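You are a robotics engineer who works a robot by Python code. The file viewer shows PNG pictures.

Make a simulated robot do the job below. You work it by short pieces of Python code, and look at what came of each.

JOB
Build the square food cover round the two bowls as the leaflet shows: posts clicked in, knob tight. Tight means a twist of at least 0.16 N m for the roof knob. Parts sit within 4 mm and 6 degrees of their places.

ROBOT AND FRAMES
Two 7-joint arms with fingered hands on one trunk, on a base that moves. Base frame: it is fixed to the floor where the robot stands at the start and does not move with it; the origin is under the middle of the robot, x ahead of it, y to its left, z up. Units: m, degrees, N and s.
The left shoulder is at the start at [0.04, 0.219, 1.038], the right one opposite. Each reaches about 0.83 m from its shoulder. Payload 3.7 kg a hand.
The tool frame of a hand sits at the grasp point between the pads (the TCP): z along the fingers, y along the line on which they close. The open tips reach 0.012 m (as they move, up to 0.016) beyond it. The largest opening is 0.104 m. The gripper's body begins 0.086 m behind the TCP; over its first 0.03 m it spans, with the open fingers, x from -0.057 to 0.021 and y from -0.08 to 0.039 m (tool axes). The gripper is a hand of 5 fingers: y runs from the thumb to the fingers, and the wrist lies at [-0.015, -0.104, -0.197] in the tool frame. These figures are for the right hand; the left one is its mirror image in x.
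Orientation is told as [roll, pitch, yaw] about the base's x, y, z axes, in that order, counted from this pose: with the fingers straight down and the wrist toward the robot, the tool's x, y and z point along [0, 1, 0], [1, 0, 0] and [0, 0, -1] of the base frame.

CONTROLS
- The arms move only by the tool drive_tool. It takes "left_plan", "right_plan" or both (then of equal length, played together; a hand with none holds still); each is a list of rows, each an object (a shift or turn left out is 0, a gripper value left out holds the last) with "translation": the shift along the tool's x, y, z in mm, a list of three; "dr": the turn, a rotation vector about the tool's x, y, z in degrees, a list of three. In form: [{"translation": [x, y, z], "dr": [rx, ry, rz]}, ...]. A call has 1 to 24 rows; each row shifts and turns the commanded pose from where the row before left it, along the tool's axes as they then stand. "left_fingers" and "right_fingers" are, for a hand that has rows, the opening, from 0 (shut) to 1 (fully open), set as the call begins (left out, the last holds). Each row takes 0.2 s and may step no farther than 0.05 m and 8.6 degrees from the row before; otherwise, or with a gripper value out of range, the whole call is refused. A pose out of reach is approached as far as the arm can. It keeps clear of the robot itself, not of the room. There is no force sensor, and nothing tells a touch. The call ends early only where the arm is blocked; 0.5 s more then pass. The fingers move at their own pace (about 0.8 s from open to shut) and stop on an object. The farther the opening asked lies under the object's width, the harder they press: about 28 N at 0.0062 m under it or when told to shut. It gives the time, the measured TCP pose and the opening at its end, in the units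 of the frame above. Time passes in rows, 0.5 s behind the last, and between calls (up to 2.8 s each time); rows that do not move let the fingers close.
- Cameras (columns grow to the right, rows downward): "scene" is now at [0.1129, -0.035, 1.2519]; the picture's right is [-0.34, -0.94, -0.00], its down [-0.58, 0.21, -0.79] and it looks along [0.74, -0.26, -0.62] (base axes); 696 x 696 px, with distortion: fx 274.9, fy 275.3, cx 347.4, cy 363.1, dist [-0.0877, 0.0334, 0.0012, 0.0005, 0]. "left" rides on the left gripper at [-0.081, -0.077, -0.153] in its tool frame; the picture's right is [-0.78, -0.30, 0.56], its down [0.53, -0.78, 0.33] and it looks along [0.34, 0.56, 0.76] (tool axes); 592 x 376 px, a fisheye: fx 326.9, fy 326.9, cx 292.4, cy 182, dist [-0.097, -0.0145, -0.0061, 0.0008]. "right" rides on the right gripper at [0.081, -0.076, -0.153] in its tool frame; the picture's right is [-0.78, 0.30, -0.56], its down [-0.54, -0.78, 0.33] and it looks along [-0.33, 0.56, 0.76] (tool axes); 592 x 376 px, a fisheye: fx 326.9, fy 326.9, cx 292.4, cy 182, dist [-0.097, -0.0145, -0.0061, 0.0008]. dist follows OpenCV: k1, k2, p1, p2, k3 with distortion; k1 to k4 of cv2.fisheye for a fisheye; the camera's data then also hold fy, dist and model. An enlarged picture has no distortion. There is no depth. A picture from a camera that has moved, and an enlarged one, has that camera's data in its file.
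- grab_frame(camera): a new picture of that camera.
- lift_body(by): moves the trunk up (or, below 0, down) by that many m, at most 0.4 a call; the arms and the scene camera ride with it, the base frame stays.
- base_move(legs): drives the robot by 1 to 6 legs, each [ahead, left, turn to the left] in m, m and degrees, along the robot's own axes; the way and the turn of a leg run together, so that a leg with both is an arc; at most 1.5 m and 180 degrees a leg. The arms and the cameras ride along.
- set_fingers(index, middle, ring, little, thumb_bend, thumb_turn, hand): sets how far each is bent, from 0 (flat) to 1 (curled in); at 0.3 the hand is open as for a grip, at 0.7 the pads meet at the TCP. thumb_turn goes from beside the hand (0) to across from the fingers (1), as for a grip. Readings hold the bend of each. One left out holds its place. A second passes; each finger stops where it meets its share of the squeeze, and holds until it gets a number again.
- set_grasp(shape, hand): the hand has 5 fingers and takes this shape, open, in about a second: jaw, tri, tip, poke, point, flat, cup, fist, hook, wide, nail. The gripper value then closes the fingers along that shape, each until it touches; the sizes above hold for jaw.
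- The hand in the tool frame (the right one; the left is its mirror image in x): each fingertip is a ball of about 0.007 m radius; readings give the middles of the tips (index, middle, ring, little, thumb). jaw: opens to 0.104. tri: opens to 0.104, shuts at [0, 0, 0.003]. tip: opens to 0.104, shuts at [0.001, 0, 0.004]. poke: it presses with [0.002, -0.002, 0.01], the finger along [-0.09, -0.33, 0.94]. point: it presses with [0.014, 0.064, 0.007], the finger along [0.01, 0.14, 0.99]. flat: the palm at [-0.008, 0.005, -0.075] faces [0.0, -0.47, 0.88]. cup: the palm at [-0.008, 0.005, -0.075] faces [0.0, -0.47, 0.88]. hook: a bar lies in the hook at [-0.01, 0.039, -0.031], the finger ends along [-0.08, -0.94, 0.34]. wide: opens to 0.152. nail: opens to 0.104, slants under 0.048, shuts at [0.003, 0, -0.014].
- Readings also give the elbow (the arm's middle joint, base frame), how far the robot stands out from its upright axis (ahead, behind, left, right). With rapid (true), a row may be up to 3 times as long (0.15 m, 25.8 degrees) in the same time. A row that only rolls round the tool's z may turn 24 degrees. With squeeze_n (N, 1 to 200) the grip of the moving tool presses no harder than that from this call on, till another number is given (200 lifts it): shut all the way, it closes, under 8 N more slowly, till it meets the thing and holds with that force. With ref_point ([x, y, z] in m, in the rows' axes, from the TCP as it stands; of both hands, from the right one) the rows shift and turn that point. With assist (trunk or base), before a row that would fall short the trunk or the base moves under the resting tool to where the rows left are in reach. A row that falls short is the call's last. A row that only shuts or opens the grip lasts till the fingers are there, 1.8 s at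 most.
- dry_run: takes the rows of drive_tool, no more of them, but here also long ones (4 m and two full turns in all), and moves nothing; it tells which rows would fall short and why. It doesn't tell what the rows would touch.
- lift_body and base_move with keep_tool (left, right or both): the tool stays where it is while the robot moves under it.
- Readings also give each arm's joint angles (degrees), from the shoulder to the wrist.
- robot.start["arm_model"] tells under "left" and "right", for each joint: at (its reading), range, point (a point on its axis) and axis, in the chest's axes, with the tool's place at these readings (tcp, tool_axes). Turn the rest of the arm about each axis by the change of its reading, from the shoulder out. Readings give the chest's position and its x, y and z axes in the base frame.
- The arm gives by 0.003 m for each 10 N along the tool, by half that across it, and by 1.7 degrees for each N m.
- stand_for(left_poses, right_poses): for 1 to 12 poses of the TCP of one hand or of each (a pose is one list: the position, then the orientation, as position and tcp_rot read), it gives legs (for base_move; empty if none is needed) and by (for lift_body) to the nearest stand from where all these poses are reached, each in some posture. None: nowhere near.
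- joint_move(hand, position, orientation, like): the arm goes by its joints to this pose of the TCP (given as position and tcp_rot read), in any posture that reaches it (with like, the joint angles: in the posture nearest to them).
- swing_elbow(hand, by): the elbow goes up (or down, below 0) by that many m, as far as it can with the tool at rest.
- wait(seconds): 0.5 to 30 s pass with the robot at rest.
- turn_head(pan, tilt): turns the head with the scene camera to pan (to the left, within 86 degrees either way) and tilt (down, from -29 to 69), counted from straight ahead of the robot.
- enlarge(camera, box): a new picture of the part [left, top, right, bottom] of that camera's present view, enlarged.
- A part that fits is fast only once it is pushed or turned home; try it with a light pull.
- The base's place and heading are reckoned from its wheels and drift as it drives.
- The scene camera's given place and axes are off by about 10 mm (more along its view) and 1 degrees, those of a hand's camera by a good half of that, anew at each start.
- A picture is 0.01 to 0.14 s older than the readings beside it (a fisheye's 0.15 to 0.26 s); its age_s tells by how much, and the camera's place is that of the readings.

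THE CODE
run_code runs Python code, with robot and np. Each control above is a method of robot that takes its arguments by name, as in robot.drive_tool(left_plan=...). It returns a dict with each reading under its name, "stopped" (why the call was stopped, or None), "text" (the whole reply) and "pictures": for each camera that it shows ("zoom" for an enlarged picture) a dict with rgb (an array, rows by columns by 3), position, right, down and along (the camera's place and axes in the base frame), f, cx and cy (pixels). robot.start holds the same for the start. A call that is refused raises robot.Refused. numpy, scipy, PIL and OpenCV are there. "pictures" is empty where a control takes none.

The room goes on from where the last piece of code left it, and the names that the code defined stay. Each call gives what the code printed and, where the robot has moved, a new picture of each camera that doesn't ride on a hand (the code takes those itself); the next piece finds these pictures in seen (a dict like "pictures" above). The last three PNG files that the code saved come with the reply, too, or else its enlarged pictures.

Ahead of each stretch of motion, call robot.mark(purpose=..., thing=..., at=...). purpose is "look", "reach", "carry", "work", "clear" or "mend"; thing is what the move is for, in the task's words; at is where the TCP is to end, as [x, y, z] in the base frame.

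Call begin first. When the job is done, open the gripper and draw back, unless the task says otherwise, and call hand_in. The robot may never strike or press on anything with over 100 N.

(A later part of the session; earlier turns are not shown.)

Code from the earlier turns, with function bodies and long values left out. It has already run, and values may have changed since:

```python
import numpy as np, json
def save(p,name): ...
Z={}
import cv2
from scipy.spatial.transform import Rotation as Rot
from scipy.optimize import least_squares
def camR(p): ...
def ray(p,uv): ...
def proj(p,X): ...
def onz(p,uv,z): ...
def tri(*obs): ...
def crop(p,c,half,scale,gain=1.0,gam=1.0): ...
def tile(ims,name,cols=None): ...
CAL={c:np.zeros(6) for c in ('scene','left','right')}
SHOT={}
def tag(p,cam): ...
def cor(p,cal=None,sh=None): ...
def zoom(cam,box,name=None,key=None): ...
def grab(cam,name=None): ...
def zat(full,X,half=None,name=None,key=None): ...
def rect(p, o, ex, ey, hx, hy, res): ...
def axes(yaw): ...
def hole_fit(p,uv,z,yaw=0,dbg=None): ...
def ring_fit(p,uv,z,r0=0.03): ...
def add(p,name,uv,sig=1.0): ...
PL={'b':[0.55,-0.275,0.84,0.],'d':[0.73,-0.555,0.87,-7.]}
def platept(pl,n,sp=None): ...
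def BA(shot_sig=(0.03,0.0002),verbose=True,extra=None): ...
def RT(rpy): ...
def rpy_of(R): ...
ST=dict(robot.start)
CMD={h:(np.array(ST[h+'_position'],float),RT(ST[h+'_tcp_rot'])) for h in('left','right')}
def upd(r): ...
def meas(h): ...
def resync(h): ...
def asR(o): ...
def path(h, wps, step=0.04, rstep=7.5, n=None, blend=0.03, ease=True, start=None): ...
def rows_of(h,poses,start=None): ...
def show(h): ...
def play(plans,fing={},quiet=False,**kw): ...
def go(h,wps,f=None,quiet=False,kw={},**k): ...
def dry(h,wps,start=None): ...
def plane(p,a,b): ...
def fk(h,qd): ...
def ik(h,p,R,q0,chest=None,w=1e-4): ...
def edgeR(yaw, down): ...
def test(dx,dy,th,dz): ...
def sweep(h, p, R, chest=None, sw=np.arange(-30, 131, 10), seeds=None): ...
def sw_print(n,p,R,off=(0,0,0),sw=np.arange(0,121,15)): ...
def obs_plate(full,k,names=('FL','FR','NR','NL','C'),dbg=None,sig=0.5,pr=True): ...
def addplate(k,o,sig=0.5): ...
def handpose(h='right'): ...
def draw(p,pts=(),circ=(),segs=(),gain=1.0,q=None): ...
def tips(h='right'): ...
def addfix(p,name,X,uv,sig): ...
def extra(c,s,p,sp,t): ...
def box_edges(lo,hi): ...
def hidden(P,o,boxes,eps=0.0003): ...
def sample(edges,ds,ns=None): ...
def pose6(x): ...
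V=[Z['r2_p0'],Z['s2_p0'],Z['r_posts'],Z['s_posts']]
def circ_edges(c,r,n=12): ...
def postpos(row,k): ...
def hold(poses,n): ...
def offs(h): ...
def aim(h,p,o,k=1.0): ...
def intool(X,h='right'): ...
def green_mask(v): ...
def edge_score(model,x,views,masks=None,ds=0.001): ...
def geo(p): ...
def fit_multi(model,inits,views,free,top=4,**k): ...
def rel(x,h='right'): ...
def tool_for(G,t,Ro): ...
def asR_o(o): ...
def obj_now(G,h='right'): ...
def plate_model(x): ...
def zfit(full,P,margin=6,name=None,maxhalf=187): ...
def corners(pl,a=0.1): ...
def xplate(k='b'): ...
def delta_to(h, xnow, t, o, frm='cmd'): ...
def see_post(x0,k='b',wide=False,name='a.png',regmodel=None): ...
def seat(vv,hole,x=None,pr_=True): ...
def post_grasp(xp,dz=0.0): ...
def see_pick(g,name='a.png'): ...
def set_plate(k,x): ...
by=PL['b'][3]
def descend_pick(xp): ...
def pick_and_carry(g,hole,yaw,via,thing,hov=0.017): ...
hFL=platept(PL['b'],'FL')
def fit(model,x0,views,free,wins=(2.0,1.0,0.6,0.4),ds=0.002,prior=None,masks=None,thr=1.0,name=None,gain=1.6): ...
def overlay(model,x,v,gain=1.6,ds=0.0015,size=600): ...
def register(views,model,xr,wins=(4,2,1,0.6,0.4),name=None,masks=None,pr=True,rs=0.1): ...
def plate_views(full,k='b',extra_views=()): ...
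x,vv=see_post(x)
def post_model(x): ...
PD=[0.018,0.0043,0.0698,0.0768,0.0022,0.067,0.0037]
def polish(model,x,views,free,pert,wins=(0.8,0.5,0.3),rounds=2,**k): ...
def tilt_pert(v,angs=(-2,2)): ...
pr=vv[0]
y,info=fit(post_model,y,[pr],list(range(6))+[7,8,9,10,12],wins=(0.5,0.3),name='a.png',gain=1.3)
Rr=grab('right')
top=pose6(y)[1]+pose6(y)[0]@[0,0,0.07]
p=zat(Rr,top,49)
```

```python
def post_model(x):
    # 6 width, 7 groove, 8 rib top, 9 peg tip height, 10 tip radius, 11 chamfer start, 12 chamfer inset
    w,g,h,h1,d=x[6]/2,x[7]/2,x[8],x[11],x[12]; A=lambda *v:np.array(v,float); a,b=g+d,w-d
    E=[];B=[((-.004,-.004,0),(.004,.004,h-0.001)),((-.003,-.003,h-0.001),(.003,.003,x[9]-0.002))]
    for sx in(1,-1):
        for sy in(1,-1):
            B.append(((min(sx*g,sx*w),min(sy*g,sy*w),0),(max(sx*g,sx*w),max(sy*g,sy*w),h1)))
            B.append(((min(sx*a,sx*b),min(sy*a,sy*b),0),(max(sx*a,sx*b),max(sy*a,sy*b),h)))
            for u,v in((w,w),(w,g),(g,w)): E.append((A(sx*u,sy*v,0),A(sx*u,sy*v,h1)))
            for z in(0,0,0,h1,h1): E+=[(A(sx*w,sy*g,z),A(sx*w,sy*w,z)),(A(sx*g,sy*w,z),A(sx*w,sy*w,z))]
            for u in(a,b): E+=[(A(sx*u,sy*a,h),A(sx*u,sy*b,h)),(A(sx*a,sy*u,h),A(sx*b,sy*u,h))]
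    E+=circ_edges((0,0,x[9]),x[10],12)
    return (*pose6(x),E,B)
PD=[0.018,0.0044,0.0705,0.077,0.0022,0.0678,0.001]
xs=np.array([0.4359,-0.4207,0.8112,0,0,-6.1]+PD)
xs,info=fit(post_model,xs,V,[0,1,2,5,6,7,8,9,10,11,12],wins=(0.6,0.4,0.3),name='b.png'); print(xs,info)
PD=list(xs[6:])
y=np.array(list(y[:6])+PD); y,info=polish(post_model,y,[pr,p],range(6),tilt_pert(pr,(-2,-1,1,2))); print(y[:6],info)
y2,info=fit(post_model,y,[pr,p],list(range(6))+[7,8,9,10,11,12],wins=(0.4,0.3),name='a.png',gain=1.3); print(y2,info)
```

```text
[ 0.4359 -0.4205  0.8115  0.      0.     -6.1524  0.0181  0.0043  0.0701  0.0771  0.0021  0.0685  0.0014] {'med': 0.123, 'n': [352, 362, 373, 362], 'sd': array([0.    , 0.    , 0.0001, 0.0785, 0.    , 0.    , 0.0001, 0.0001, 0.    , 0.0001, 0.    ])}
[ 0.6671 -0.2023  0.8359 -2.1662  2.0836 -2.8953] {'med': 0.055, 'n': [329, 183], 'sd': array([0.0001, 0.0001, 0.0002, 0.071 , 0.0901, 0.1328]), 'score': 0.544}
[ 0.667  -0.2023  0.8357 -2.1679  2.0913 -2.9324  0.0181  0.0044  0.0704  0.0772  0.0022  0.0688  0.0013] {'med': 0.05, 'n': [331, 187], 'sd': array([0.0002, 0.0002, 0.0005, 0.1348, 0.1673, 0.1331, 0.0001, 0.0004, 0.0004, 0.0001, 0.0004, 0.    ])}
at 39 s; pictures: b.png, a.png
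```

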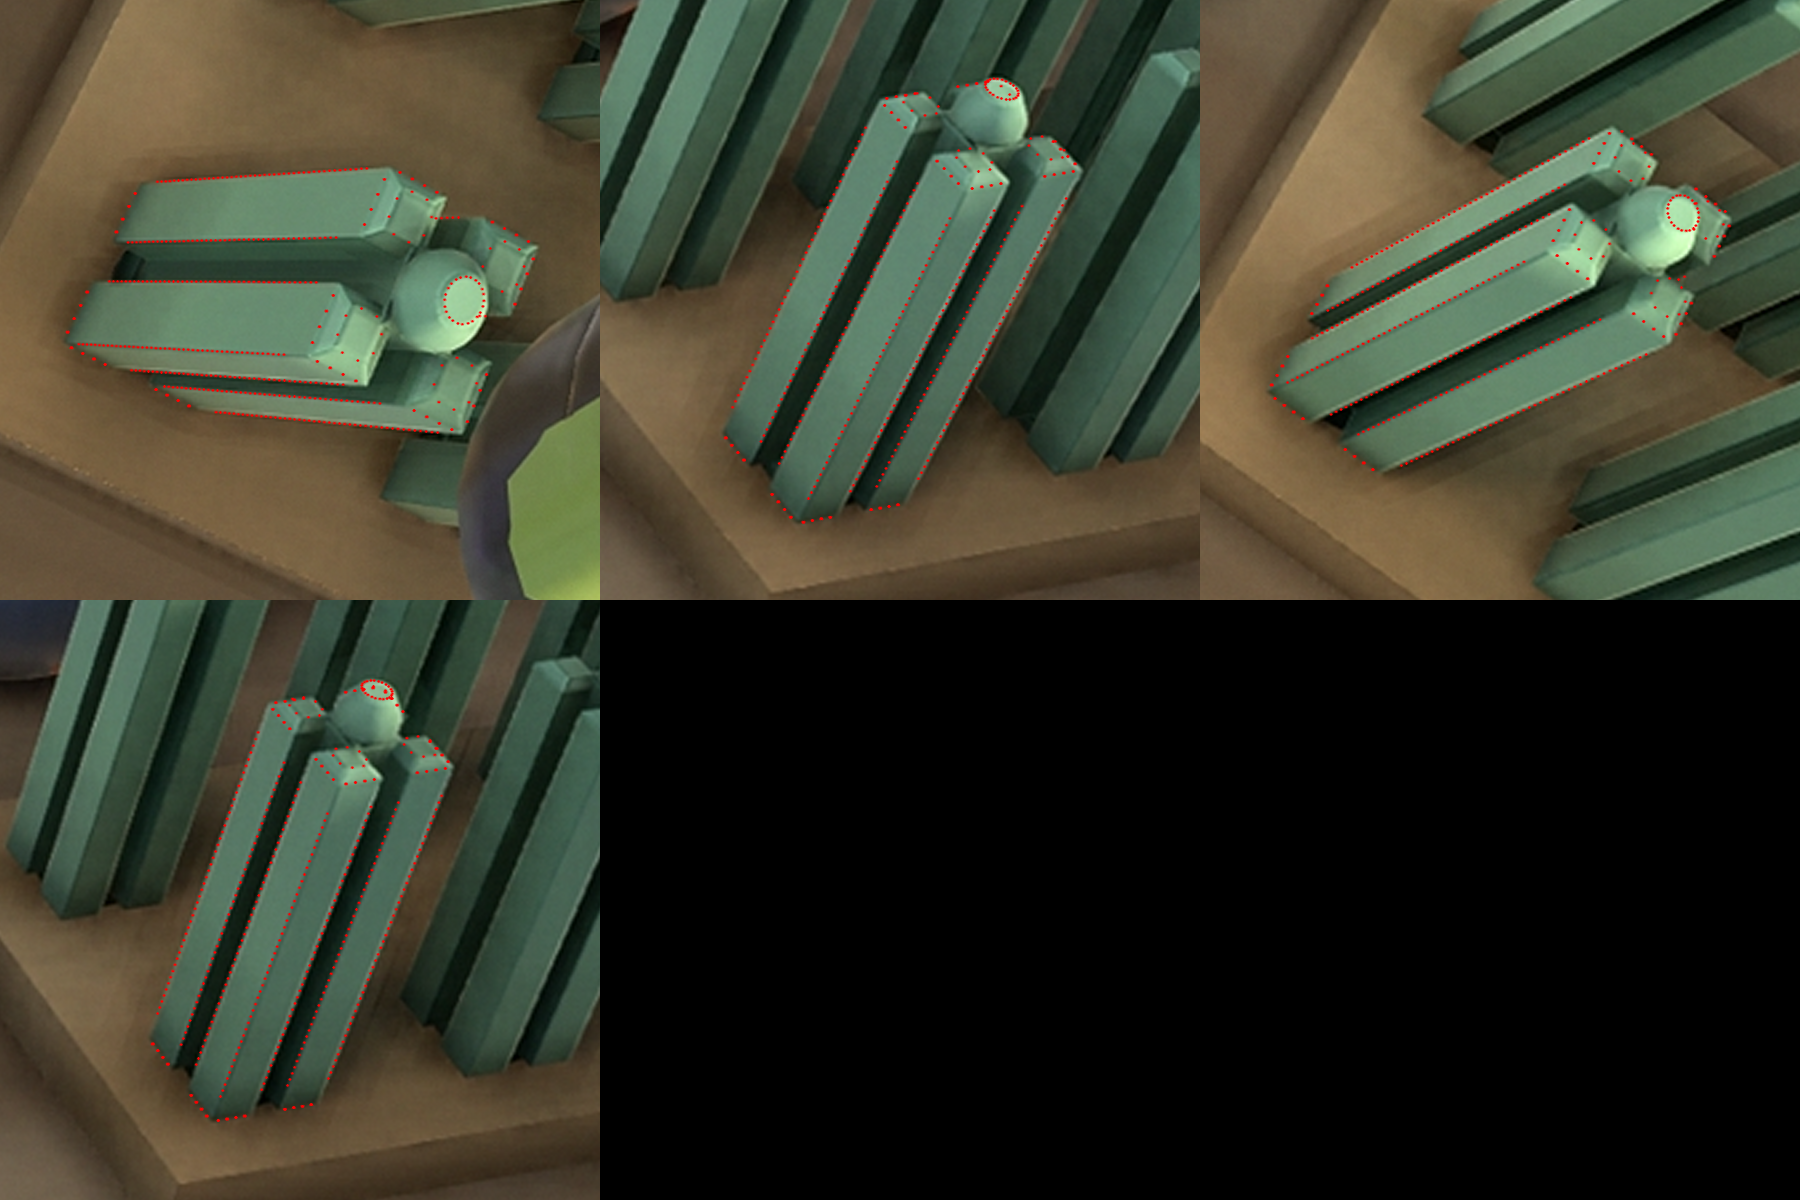

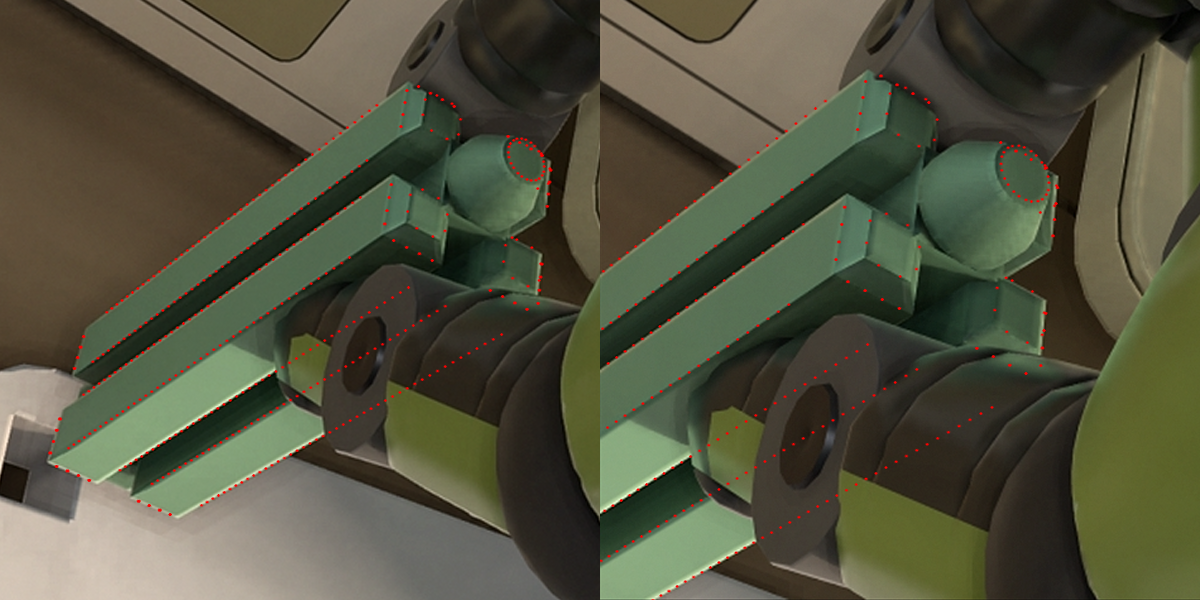

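```python
PD=[0.01805,0.00435,0.0701,0.077,0.00215,0.0685,0.00135]
def see_post(x0,k='b',wide=False,name='a.png'):
    S=grab('scene'); Rr=grab('right'); x0=np.array(list(x0[:6])+PD); n0=np.zeros(len(PD))
    pr=zat(Rr,x0[:3]+[0,0,0.028],76); ps=zat(S,x0[:3]+[0,0,0.025])
    register(plate_views(S,k),plate_model,xplate(k)); register(plate_views(Rr,k,[pr]),plate_model,xplate(k))
    rg=np.arange(-.0045,.0046,.0015) if wide else (-.001,0,.001)
    inits=[x0+np.r_[dx,dy,0,b,a,0,n0] for a in ((-2.5,0,2.5) if wide else (0,)) for b in ((-2.5,0,2.5) if wide else (0,)) for dx in rg for dy in rg]
    x1,i1=fit_multi(post_model,inits,[pr],range(6),wins=(1.5,1,0.6,0.4),top=4)
    x1,i1=polish(post_model,x1,[pr],range(6),tilt_pert(pr,(-2.5,-1,1,2.5)))
    d=x1[:3]-cor(pr)['position']; d/=np.linalg.norm(d); e=np.cross(d,cor(ps)['along']); e/=np.linalg.norm(e)
    inits=[x1+np.r_[d*s+e*u,0,0,0,n0] for s in np.arange(-.005,.0051,.001) for u in (-.0007,0,.0007)]
    x2,i2=fit_multi(post_model,inits,[ps],range(3),wins=(0.6,0.4),top=3,prior=lambda z:(z[:3]-x1[:3])/0.003*0.2)
    X,e2=tri((cor(pr),proj(cor(pr),x1[:3])),(cor(ps),proj(cor(ps),x2[:3]))); s=(X-x1[:3])@d
    print('right',x1[:6],i1['score'],'| scene says along ray mm',round(s*1e3,1),'miss',e2,i2['score'])
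    x=x1.copy(); x[:3]+=d*np.clip(s,-0.003,0.003)*0.4
    if name: tile([overlay(post_model,x1,pr,1.4),overlay(post_model,x2,ps,1.4)],name)
    return x,(pr,ps,S,Rr)
x,vv=see_post(y); print((x[:3]-hFL)*1e3,x[3:6])
```

```text
reg scene seen-ref mm [-0.2  0.4  0.3] deg [ 0.02 -0.06  0.05] 0.082 [850]
reg right seen-ref mm [-1.5  1.7 -0.3] deg [0.03 0.02 0.15] 0.06 [107, 127, 173, 217, 174]
right [ 0.6669 -0.2021  0.8361 -2.1624  2.1135 -2.894 ] 0.68 | scene says along ray mm 4.0 miss [0.2, 0.2] 0.489
[ 2.5315 -3.2518 16.5698] [-2.1624  2.1135 -2.894 ]
at 39 s; pictures: a.png
```

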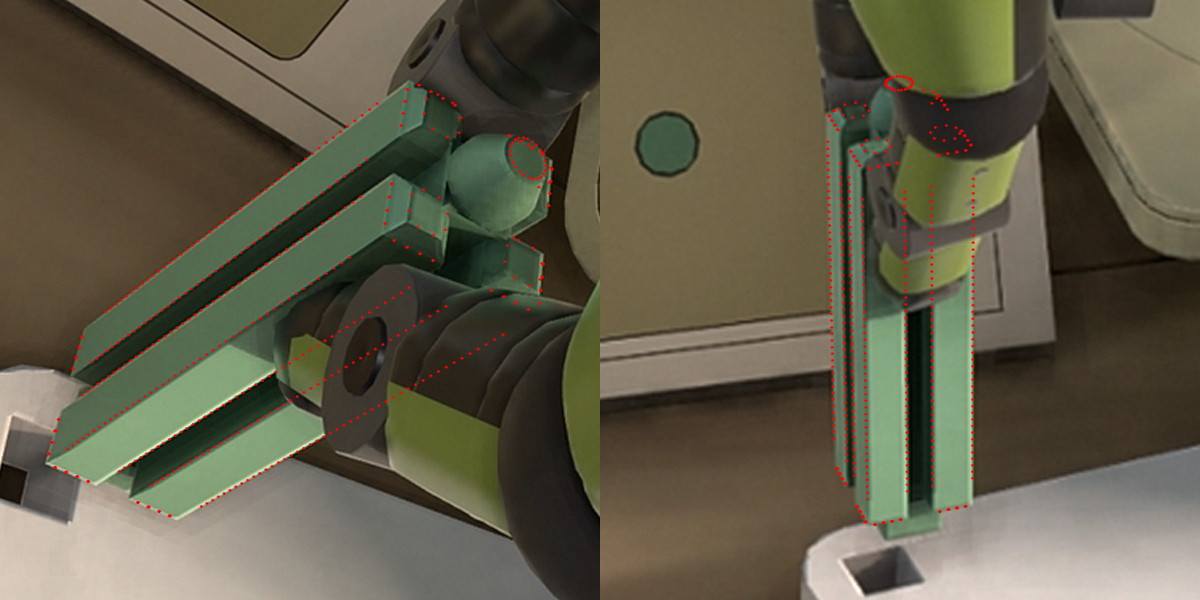

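```python
d=x[:3]-cor(vv[0])['position']; d/=np.linalg.norm(d); x[:3]+=d*0.002
def refine(x,hole,yaw,hov=0.012,k='b'):
    w=delta_to('right',x,hole+[0,0,hov],[0,0,yaw])
    play({'right':hold(path('right',[w],step=0.006,rstep=2.5),2)})
    x,vv=see_post(list(hole+[0,0,hov])+[0,0,yaw],k); print('post - socket mm',((x[:3]-hole)*1e3).round(2),x[3:6].round(2)); return x,vv
x,vv=refine(x,hFL,by)
```

```text
t=40.3 right pos [ 0.6577 -0.1987  0.8891] rot [2.8, -9.8, -1.6] gap 0.0046 | meas-cmd mm [ 0.6  0.  -0.6] deg [ 0.01 -0.23 -0.1 ] stopped None
reg scene seen-ref mm [-0.3  0.4  0.4] deg [ 0.02 -0.06  0.05] 0.082 [848]
reg right seen-ref mm [-0.3  2.  -0.9] deg [0.11 0.07 0.02] 0.068 [96, 111, 159, 209, 170]
right [ 0.662  -0.1989  0.8334  0.614   0.0784  2.1626] 0.674 | scene says along ray mm -0.3 miss [0.2, 0.2] 0.56
post - socket mm [-2.88  0.46 14.97] [0.61 0.08 2.16]
at 40 s; pictures: scene, a.png
```

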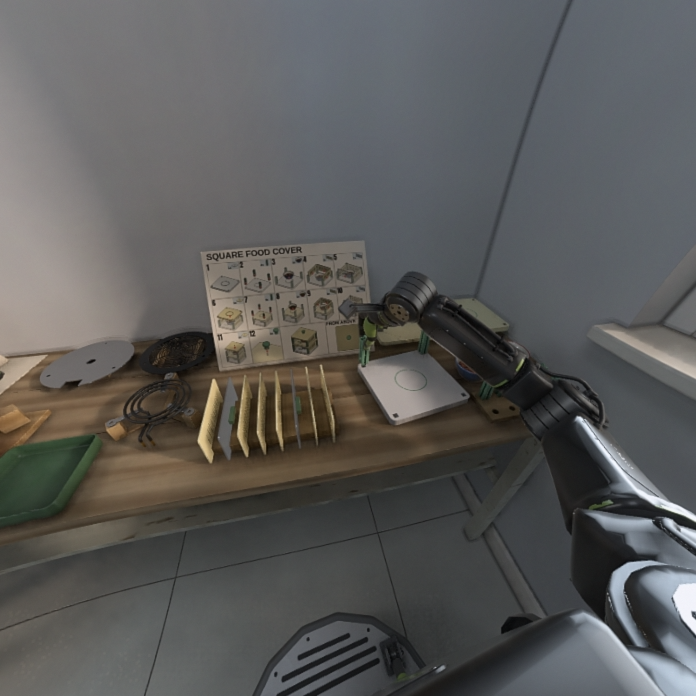

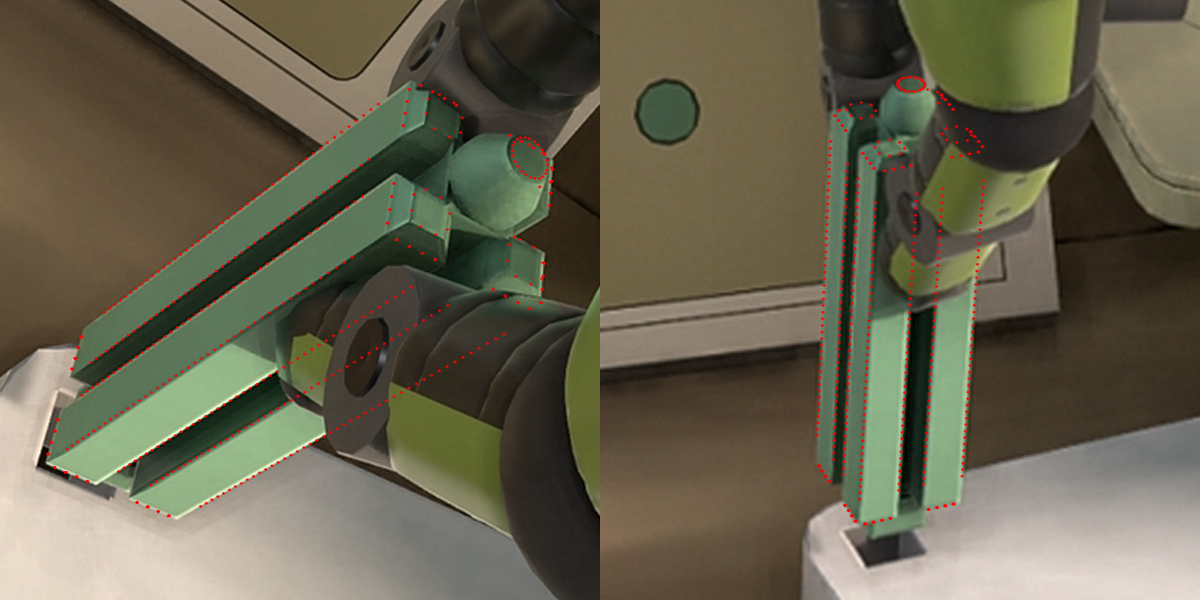

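```python
x,vv=refine(x,hFL,by,0.0105)
```

```text
t=41.0 right pos [ 0.6597 -0.1992  0.8852] rot [2.3, -9.6, -1.5] gap 0.0046 | meas-cmd mm [-0.2 -0.6 -0. ] deg [0.14 0.08 0.2 ] stopped None
reg scene seen-ref mm [-0.3  0.4  0.3] deg [ 0.02 -0.05  0.05] 0.08 [850]
reg right seen-ref mm [ 0.3  2.4 -1.2] deg [ 0.07  0.03 -0.01] 0.087 [96, 112, 159, 169]
right [ 0.6638 -0.1996  0.8293  0.2028  0.3916  2.1645] 0.644 | scene says along ray mm -0.2 miss [0.3, 0.3] 0.535
post - socket mm [-1.06 -0.24 10.76] [0.2  0.39 2.16]
at 41 s; pictures: scene, a.png
```

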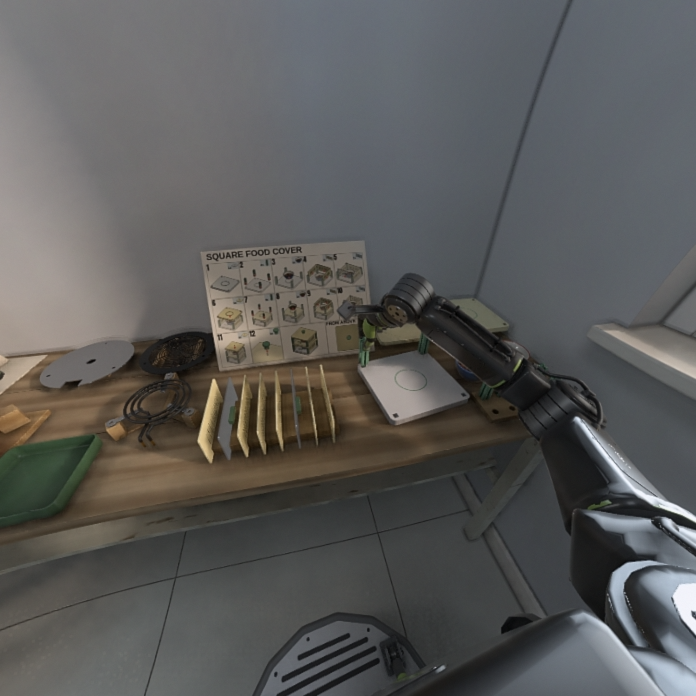

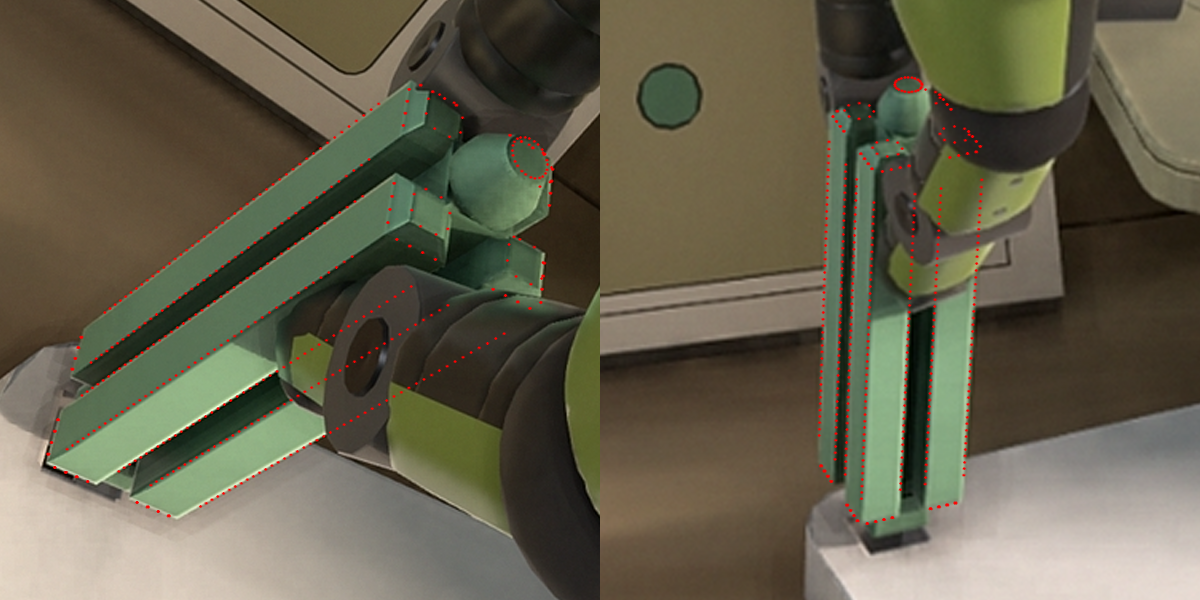

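```python
def insert(x,hole,yaw,thing,k='b',press=0.0085):
    robot.mark(purpose='work',thing=thing,at=[float(v) for v in delta_to('right',x,hole,[0,0,yaw])[0]])
    e=hole-x[:3]; e[2]=0; h0=x[2]-hole[2]; o0=offs('right')[0][2]
    w1=delta_to('right',x,hole+0.15*e+[0,0,min(h0,0.0105)],[0,0,yaw]); w2=(w1[0]+[0,0,0.0025-min(h0,0.0105)],w1[1])
    play({'right':[w1]+path('right',[w2],step=0.003,start=w1,ease=False)})
    give=offs('right')[0][2]-o0; print('give mm',round(give*1e3,1))
    if give>0.002: return None
    play({'right':hold([(w2[0]+[0,0,-(0.0025+press)*i/4],w2[1]) for i in (1,2,3,4)],1)})
    S=grab('scene'); ps=zat(S,hole+[0,0,0.025]); xb,info=fit(plate_model,xplate(k),plate_views(S,k),range(6),wins=(3,1.5,0.8,0.4),prior=lambda z:(z[2:5]-xplate(k)[2:5])/[0.001,0.1,0.1]*0.5); print('plate moved',((xb[:3]-xplate(k)[:3])*1e3).round(1),(xb[3:6]-xplate(k)[3:6]).round(2))
    hp=pose6(xb)[1]+pose6(xb)[0]@pose6(xplate(k))[0].T@(hole-xplate(k)[:3]); y=seat([ps],hp)
    tile([overlay(post_model,y[0],ps),crop(ps,proj(cor(ps),hp),40,7.5,2)],'a.png'); return w2
w2=insert(x,hFL,by,'second post')
```

```text
t=42.3 right pos [ 0.6612 -0.1956  0.8811] rot [2.2, -10.2, -2.0] gap 0.0037 | meas-cmd mm [0.5 2.5 4.1] deg [ 0.21 -0.12 -0.04] stopped None
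give mm 4.2
at 42 s; pictures: scene
```

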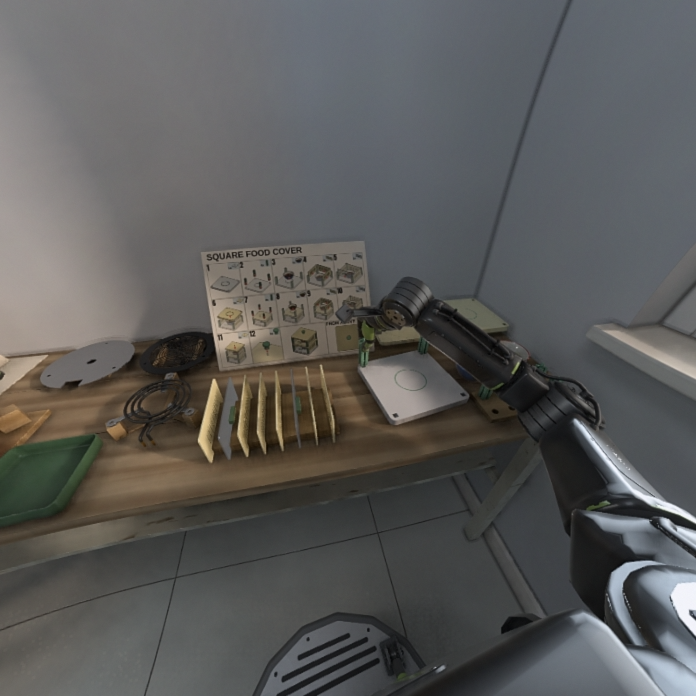

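```python
x,vv=see_post(list(hFL+[0,0,0.007])+[0,0,by],wide=True); print((x[:3]-hFL)*1e3,x[3:6])
tile([crop(vv[1],proj(cor(vv[1]),hFL+[0,0,0.004]),40,7,1.2),crop(vv[0],proj(cor(vv[0]),hFL),70,4,1.2)],'b.png'); print(ST['right_joint angles'],ST['right_elbow'],ST['chest position'])
```

```text
reg scene seen-ref mm [0.  0.3 0.3] deg [ 0.05 -0.04  0.05] 0.078 [850]
reg right seen-ref mm [-0.7  3.5 -1.5] deg [ 0.06  0.05 -0.01] 0.084 [99, 104, 168, 158]
right [ 0.6651 -0.1987  0.8262  0.1948 -0.0445  1.7103] 0.656 | scene says along ray mm 0.7 miss [0.2, 0.2] 0.527
[0.366  0.566  7.3589] [ 0.1948 -0.0445  1.7103]
[62.8, 43.1, -47.1, 97.4, 41.4, -77.9, 41.9] [0.3135, -0.3819, 0.9385] [0.0511, 0.042, 1.0376]
at 42 s; pictures: a.png, b.png
```

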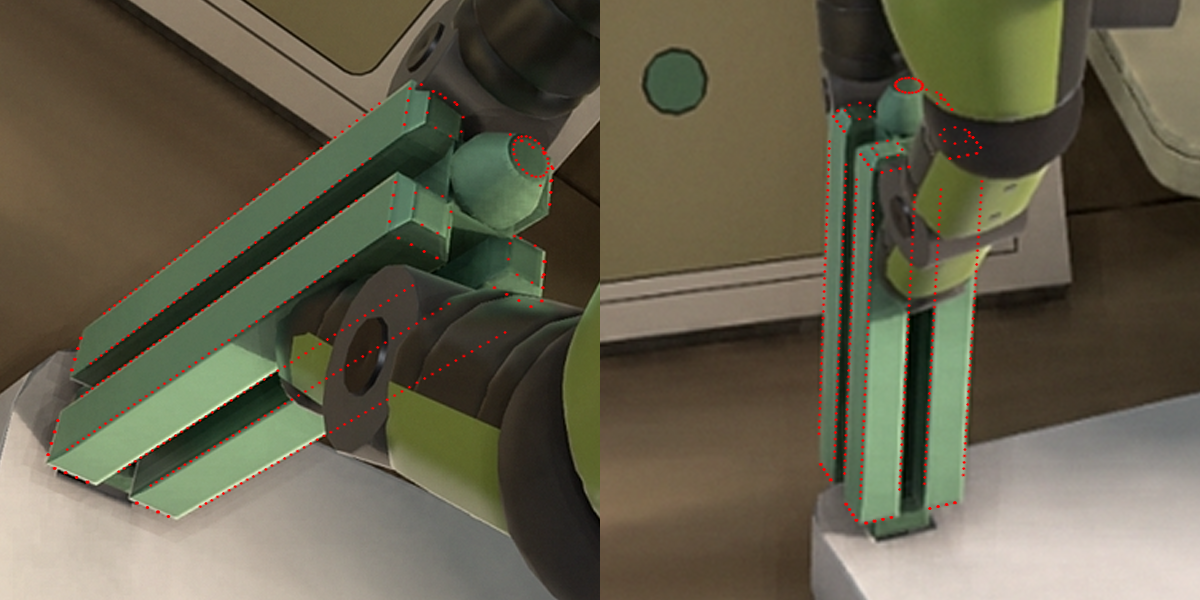

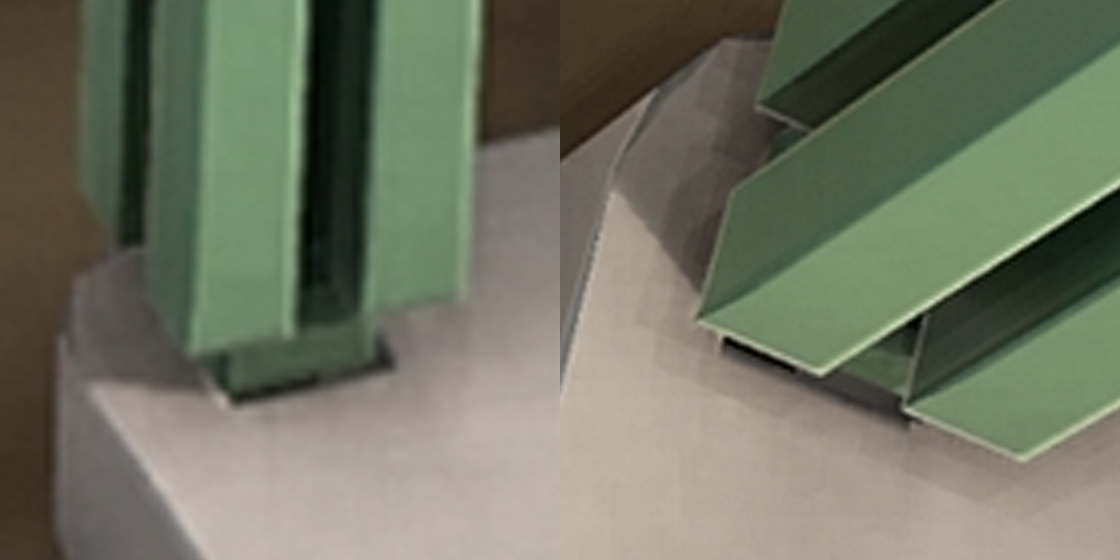

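```python
PEG=0.0073
def virt(h,cmd,xfree):
    # held thing in the commanded tool frame
    Ro,t=pose6(xfree); return cmd[1].T@(t-cmd[0]),cmd[1].T@Ro
def peg_pose(Gv,hole,yaw,dx,dy,dz,tx=0,ty=0):
    # peg's end at the socket + (dx,dy,dz) in the plate's axes; the top leans tx, ty degrees along those axes
    Rz=asR_o([0,0,yaw]); Ro=Rz@asR_o([-ty,tx,0]); end=hole+Rz@np.array([dx,dy,dz])
    return tool_for(Gv,end+Ro@[0,0,PEG],Ro)
Gv=virt('right',CMD['right'],list(hFL+[0.00016,0.00004,0.0025])+[0,0,by])
ps_=[peg_pose(Gv,hFL,by,0.0002,0.0002,-0.0018,-1.2,-1.2),peg_pose(Gv,hFL,by,0,0,-0.0016,-2.3,-2.3),peg_pose(Gv,hFL,by,-0.0005,-0.0005,-0.0018,-2.3,-2.3),peg_pose(Gv,hFL,by,-0.001,-0.001,-0.0022,-2.3,-2.3)]
play({'right':hold(ps_,1)})
x,vv=see_post(list(hFL+[0,0,0.006])+[2,-2,by],wide=True); print((x[:3]-hFL)*1e3,x[3:6])
tile([crop(vv[1],proj(cor(vv[1]),hFL+[0,0,0.004]),40,7,1.2),crop(vv[0],proj(cor(vv[0]),hFL),70,4,1.2)],'b.png')
```

```text
t=43.4 right pos [ 0.6573 -0.2017  0.8791] rot [4.3, -12.0, -2.3] gap 0.0031 | meas-cmd mm [ 0.2  0.1 -0.2] deg [-0.17  0.23  0.02] stopped None
reg scene seen-ref mm [-0.3  0.4  0.4] deg [ 0.04 -0.04  0.05] 0.075 [840]
reg right seen-ref mm [-0.8  1.6 -0.6] deg [0.02 0.05 0.08] 0.07 [85, 94, 167, 152]
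right [ 0.664  -0.1998  0.8244  2.2648 -1.4034  1.9029] 0.637 | scene says along ray mm 0.9 miss [0.0, 0.0] 0.537
[-0.6643 -0.5406  5.5505] [ 2.2648 -1.4034  1.9029]
at 43 s; pictures: scene, a.png, b.png
```

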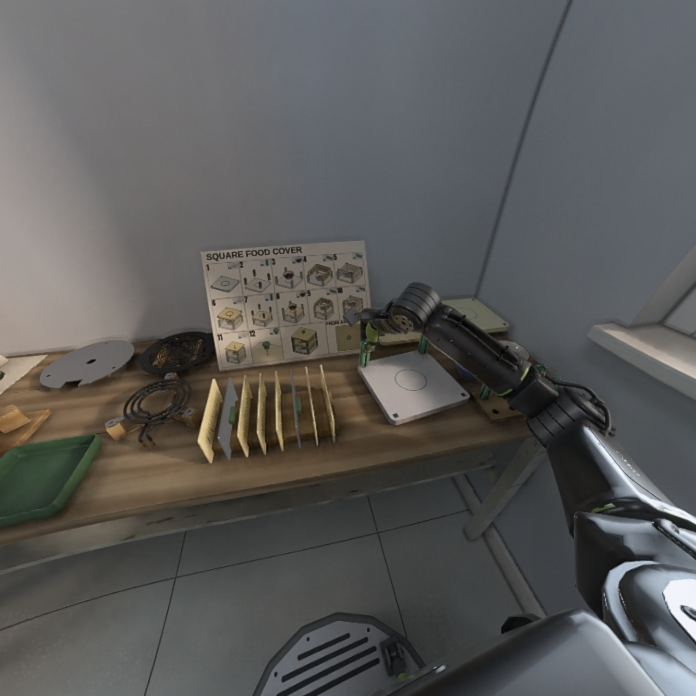

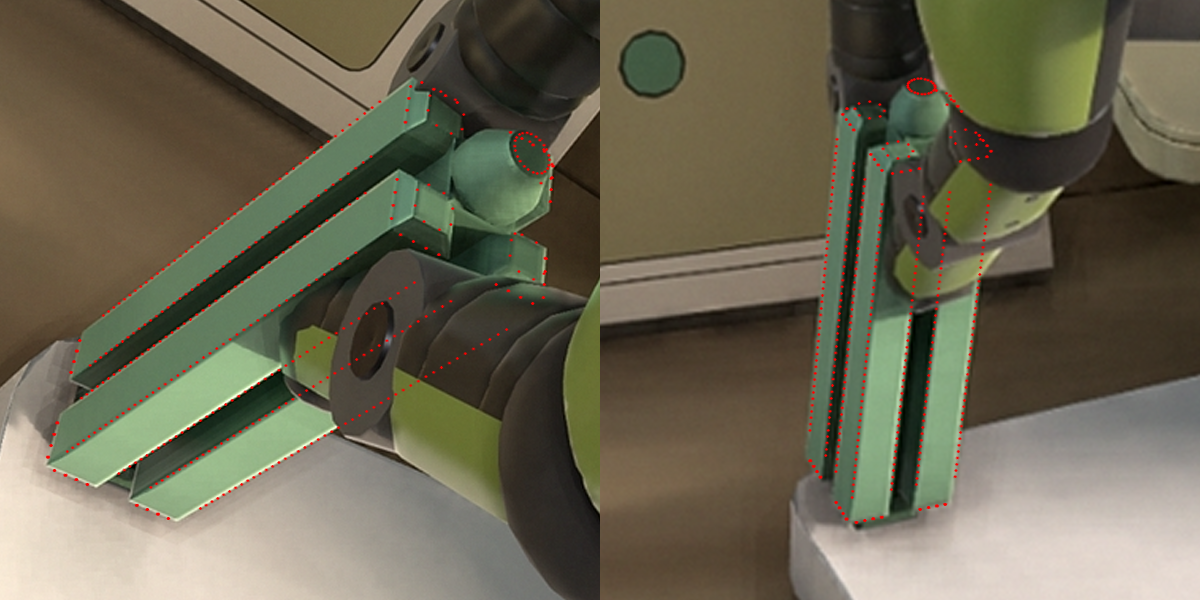

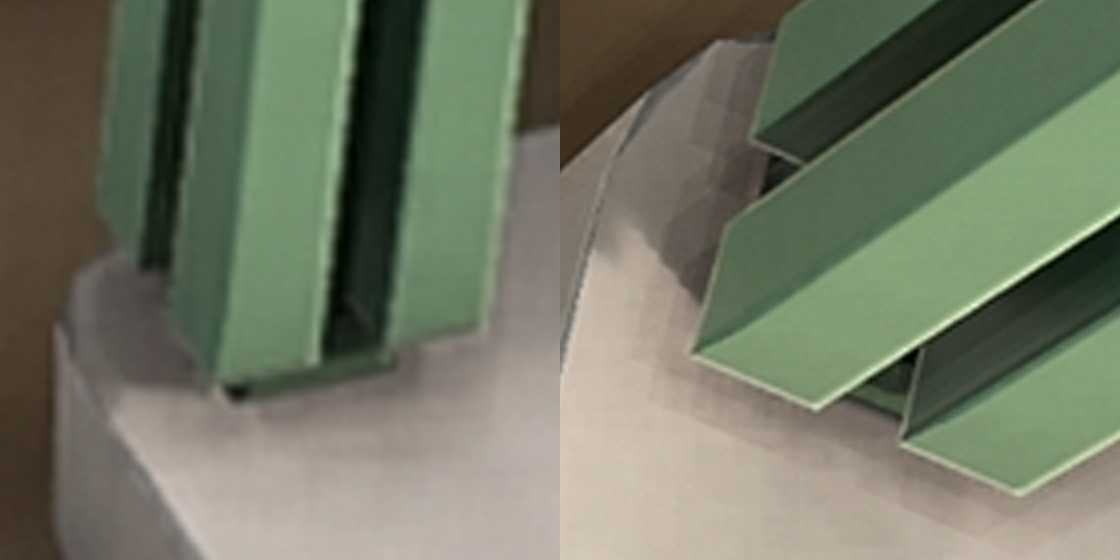

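```python
def check_seat(hole,k='b',name='a.png'):
    S=grab('scene'); ps=zat(S,hole+[0,0,0.025]); x0=xplate(k)
    xb,info=fit(plate_model,x0,plate_views(S,k),range(6),wins=(3,1.5,0.8,0.4),prior=lambda z:(z[2:5]-x0[2:5])/[0.001,0.1,0.1]*0.5); print('plate moved',((xb[:3]-x0[:3])*1e3).round(1),(xb[3:6]-x0[3:6]).round(2),info['med'])
    hp=pose6(xb)[1]+pose6(xb)[0]@pose6(x0)[0].T@(hole-x0[:3]); y=seat([ps],hp)
    if name: tile([overlay(post_model,y[0],ps,1.3),crop(ps,proj(cor(ps),hp),40,7.5,1.3)],name)
    return xb,y[0]
Gv=virt('right',CMD['right'],x)
ps_=[peg_pose(Gv,hFL,by,-0.0003,-0.0003,-0.004,-0.7,-1.1),peg_pose(Gv,hFL,by,0,0,-0.006),peg_pose(Gv,hFL,by,0,0,-PEG-0.0005)]
play({'right':ps_}); wseat=ps_[-1]
play({'right':hold([(wseat[0]+[0,0,-0.0027*i],wseat[1]) for i in (1,2,3)],1)}); print(ST['right_fingertips'])
xb,y=check_seat(hFL)
```

```text
t=44.4 right pos [ 0.6586 -0.197   0.8736] rot [2.3, -10.9, -2.0] gap 0.0034 | meas-cmd mm [-0.5  2.   0.1] deg [ 0.22  0.07 -0.03] stopped None
t=45.2 right pos [ 0.6592 -0.1981  0.8738] rot [2.4, -11.4, -1.9] gap 0.0025 | meas-cmd mm [0.1 0.9 8.4] deg [ 0.3  -0.43  0.09] stopped None
[[0.0021, 0.0089, 0.0043], [-0.008, -0.0016, -0.0592], [-0.0248, -0.004, -0.0661], [-0.0378, -0.0062, -0.0709], [-0.0006, -0.0046, 0.0014]]
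plate moved [0.1 0.3 0.2] [ 0.05 -0.05  0.05] 0.085
scene off mm [-0.01 -0.03 -0.4 ] [-0.04 -0.1   6.59] 0.569
at 45 s; pictures: scene, a.png
```

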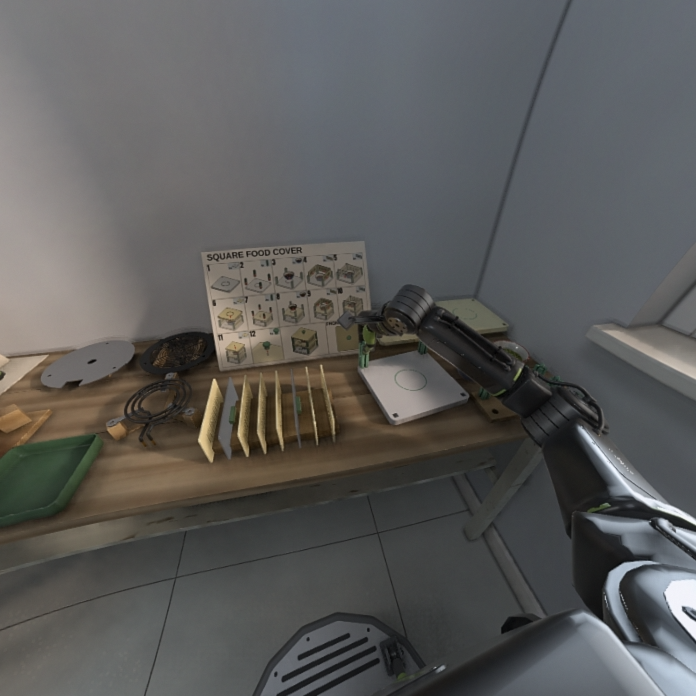

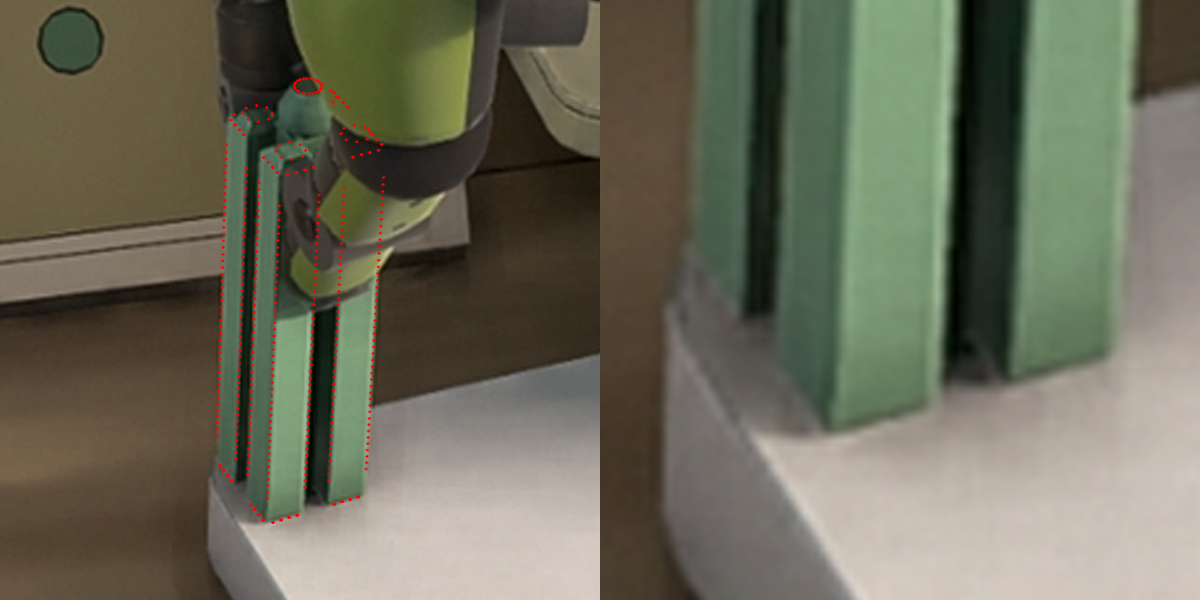

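```python
x,vv=see_post(list(hFL)+[0,0,6]); print((x[:3]-hFL)*1e3,x[3:6],by)
S=grab('scene'); hFR=platept(PL['b'],'FR'); Rr=vv[3]; p=zat(Rr,hFR+[0,0,0.02],70)
y,info=fit(post_model,list(hFR)+[0,0,by-2.5]+PD,[p],[0,1,5],wins=(1,0.6,0.4),name='b.png'); print(y[:6],info)
```

```text
reg scene seen-ref mm [0.1 0.3 0.2] deg [ 0.05 -0.04  0.04] 0.076 [832]
reg right seen-ref mm [-0.6  2.8 -1. ] deg [0.1  0.04 0.01] 0.095 [74, 82, 166, 141]
right [ 0.6645 -0.1994  0.819  -0.0037 -0.1102  5.4892] 0.641 | scene says along ray mm 1.3 miss [0.2, 0.2] 0.557
[-0.0509 -0.2109 -0.0068] [-0.0037 -0.1102  5.4892] 1.8831756114434992
[ 0.6704 -0.3728  0.8186  0.      0.      1.6671] {'med': 0.048, 'n': [192], 'sd': array([0.0001, 0.0001, 0.2756])}
at 45 s; pictures: a.png, b.png
```

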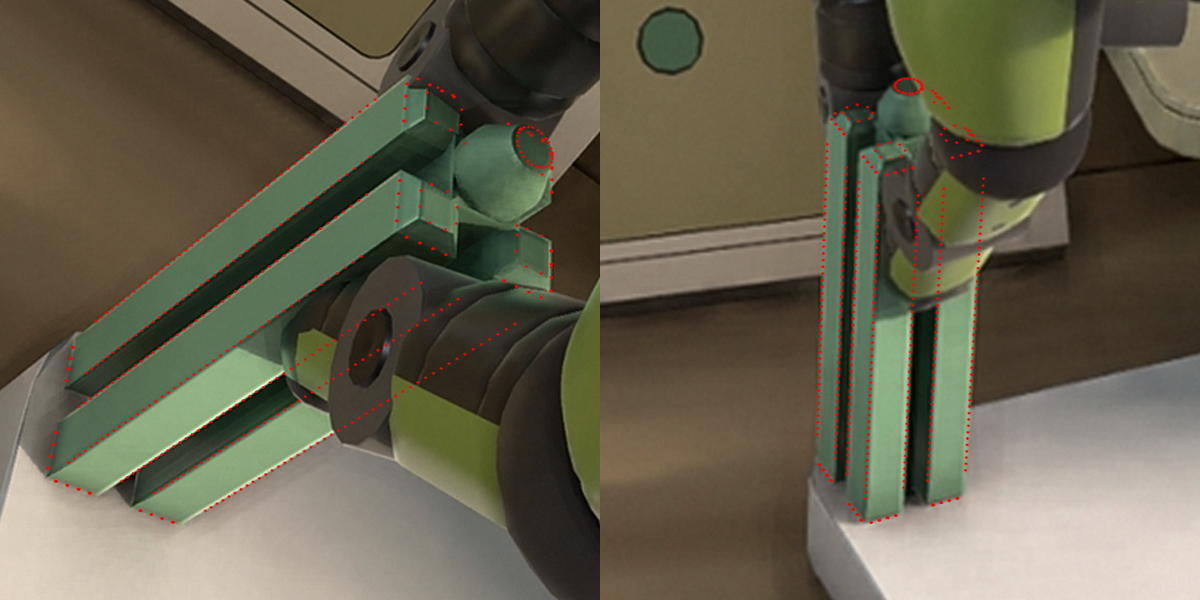

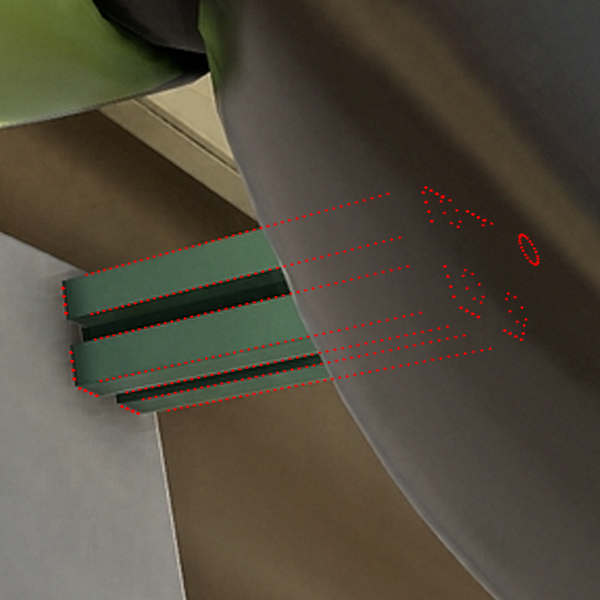

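```python
robot.mark(purpose='clear',thing='second post',at=[0.659,-0.198,0.93])
def plate_now(k='b',name=None,wide=False):
    S=grab('scene'); x0=xplate(k); pv=plate_views(S,k)
    inits=[x0+np.r_[dx,dy,0,0,0,a,np.zeros(6)] for dx in np.arange(-.012,.0121,.003) for dy in np.arange(-.012,.0121,.003) for a in (-3,0,3)] if wide else [x0]
    xb,info=fit_multi(plate_model,inits,pv,[0,1,5],wins=(4,2,1,0.6,0.4),top=2,name=name); print('plate moved',((xb[:2]-x0[:2])*1e3).round(1),round(xb[5]-x0[5],2),info['med'],info['score']); return xb
play({'right':[(wseat[0]+[0,0,-0.003],wseat[1]),(wseat[0]+[0,0,-0.0005],wseat[1]),(wseat[0]+[0,0,-0.0005],wseat[1])]},{'right':0.0},squeeze_n=3); print(ST['right_fingertips']); xb=plate_now()
```

```text
t=46.3 right pos [ 0.6594 -0.1974  0.8736] rot [2.2, -10.8, -1.9] gap 0.004 | meas-cmd mm [0.3 1.6 0.6] deg [0.12 0.18 0.05] stopped None
[[0.001, 0.0086, 0.0034], [-0.0076, -0.0024, -0.0581], [-0.0254, -0.0046, -0.065], [-0.0378, -0.0062, -0.0709], [-0.0013, -0.0069, 0.0036]]
plate moved [0.  0.1] 0.0 0.115 0.882
at 46 s; pictures: scene, 289_zoom.png
```

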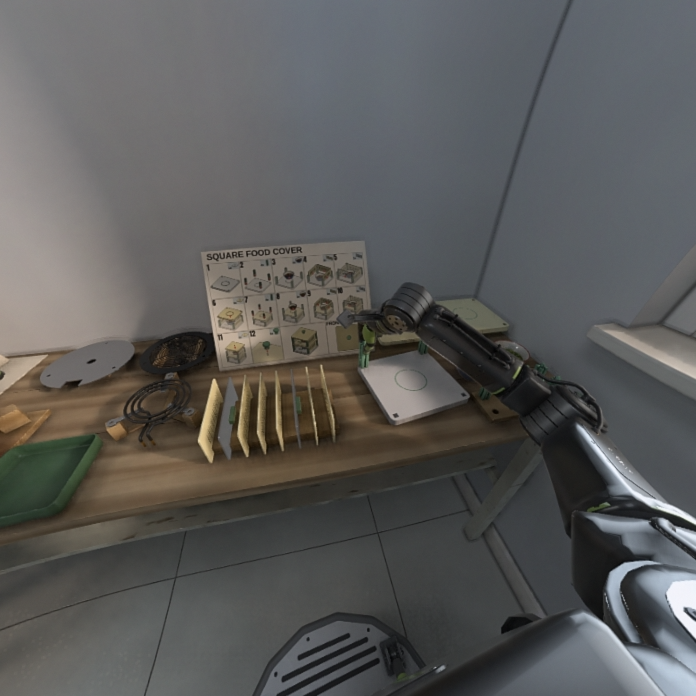

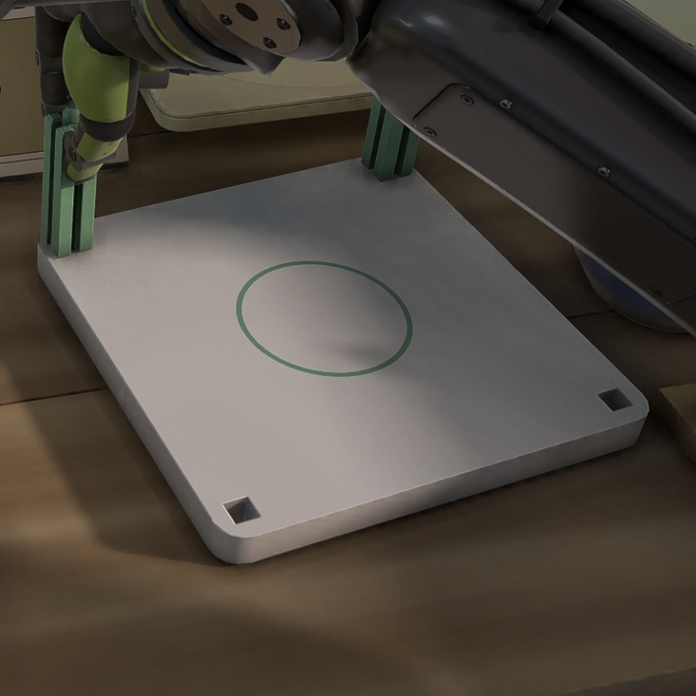

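```python
play({'right':[CMD['right']]},{'right':0.24}); print(ST['right_fingertips']); xb=plate_now(wide=True); set_plate('b',xb); by=PL['b'][3]; hFL=platept(PL['b'],'FL')
x,vv=see_post(list(hFL)+[0,0,by+1]); print((x[:3]-hFL)*1e3,x[3:6],by)
```

```text
t=47.8 right pos [ 0.6632 -0.1999  0.8754] rot [2.2, -11.1, -2.1] gap 0.0293 | meas-cmd mm [ 4.1 -0.9  2.4] deg [ 0.11 -0.12 -0.15] stopped None
[[0.0007, 0.0221, 0.0047], [-0.0086, -0.0045, -0.0482], [-0.0255, -0.0061, -0.0571], [-0.0365, -0.0088, -0.0628], [0.0027, -0.0237, 0.0018]]
plate moved [-1.9 -0. ] 1.06 0.124 0.87
reg scene seen-ref mm [-0.4  0.3  0.4] deg [ 0.04 -0.04  0.05] 0.078 [841]
reg right seen-ref mm [ 0.3  1.  -1.6] deg [-0.02 -0.04 -0.06] 0.031 [42, 53, 137, 100]
right [ 0.659  -0.1973  0.8219 -1.5531 -2.195   3.7026] 0.279 | scene says along ray mm 3.5 miss [0.3, 0.3] 0.433
[-1.7565  0.1511  2.2949] [-1.5531 -2.195   3.7026] 2.9392505803180797
at 48 s; pictures: scene, a.png
```

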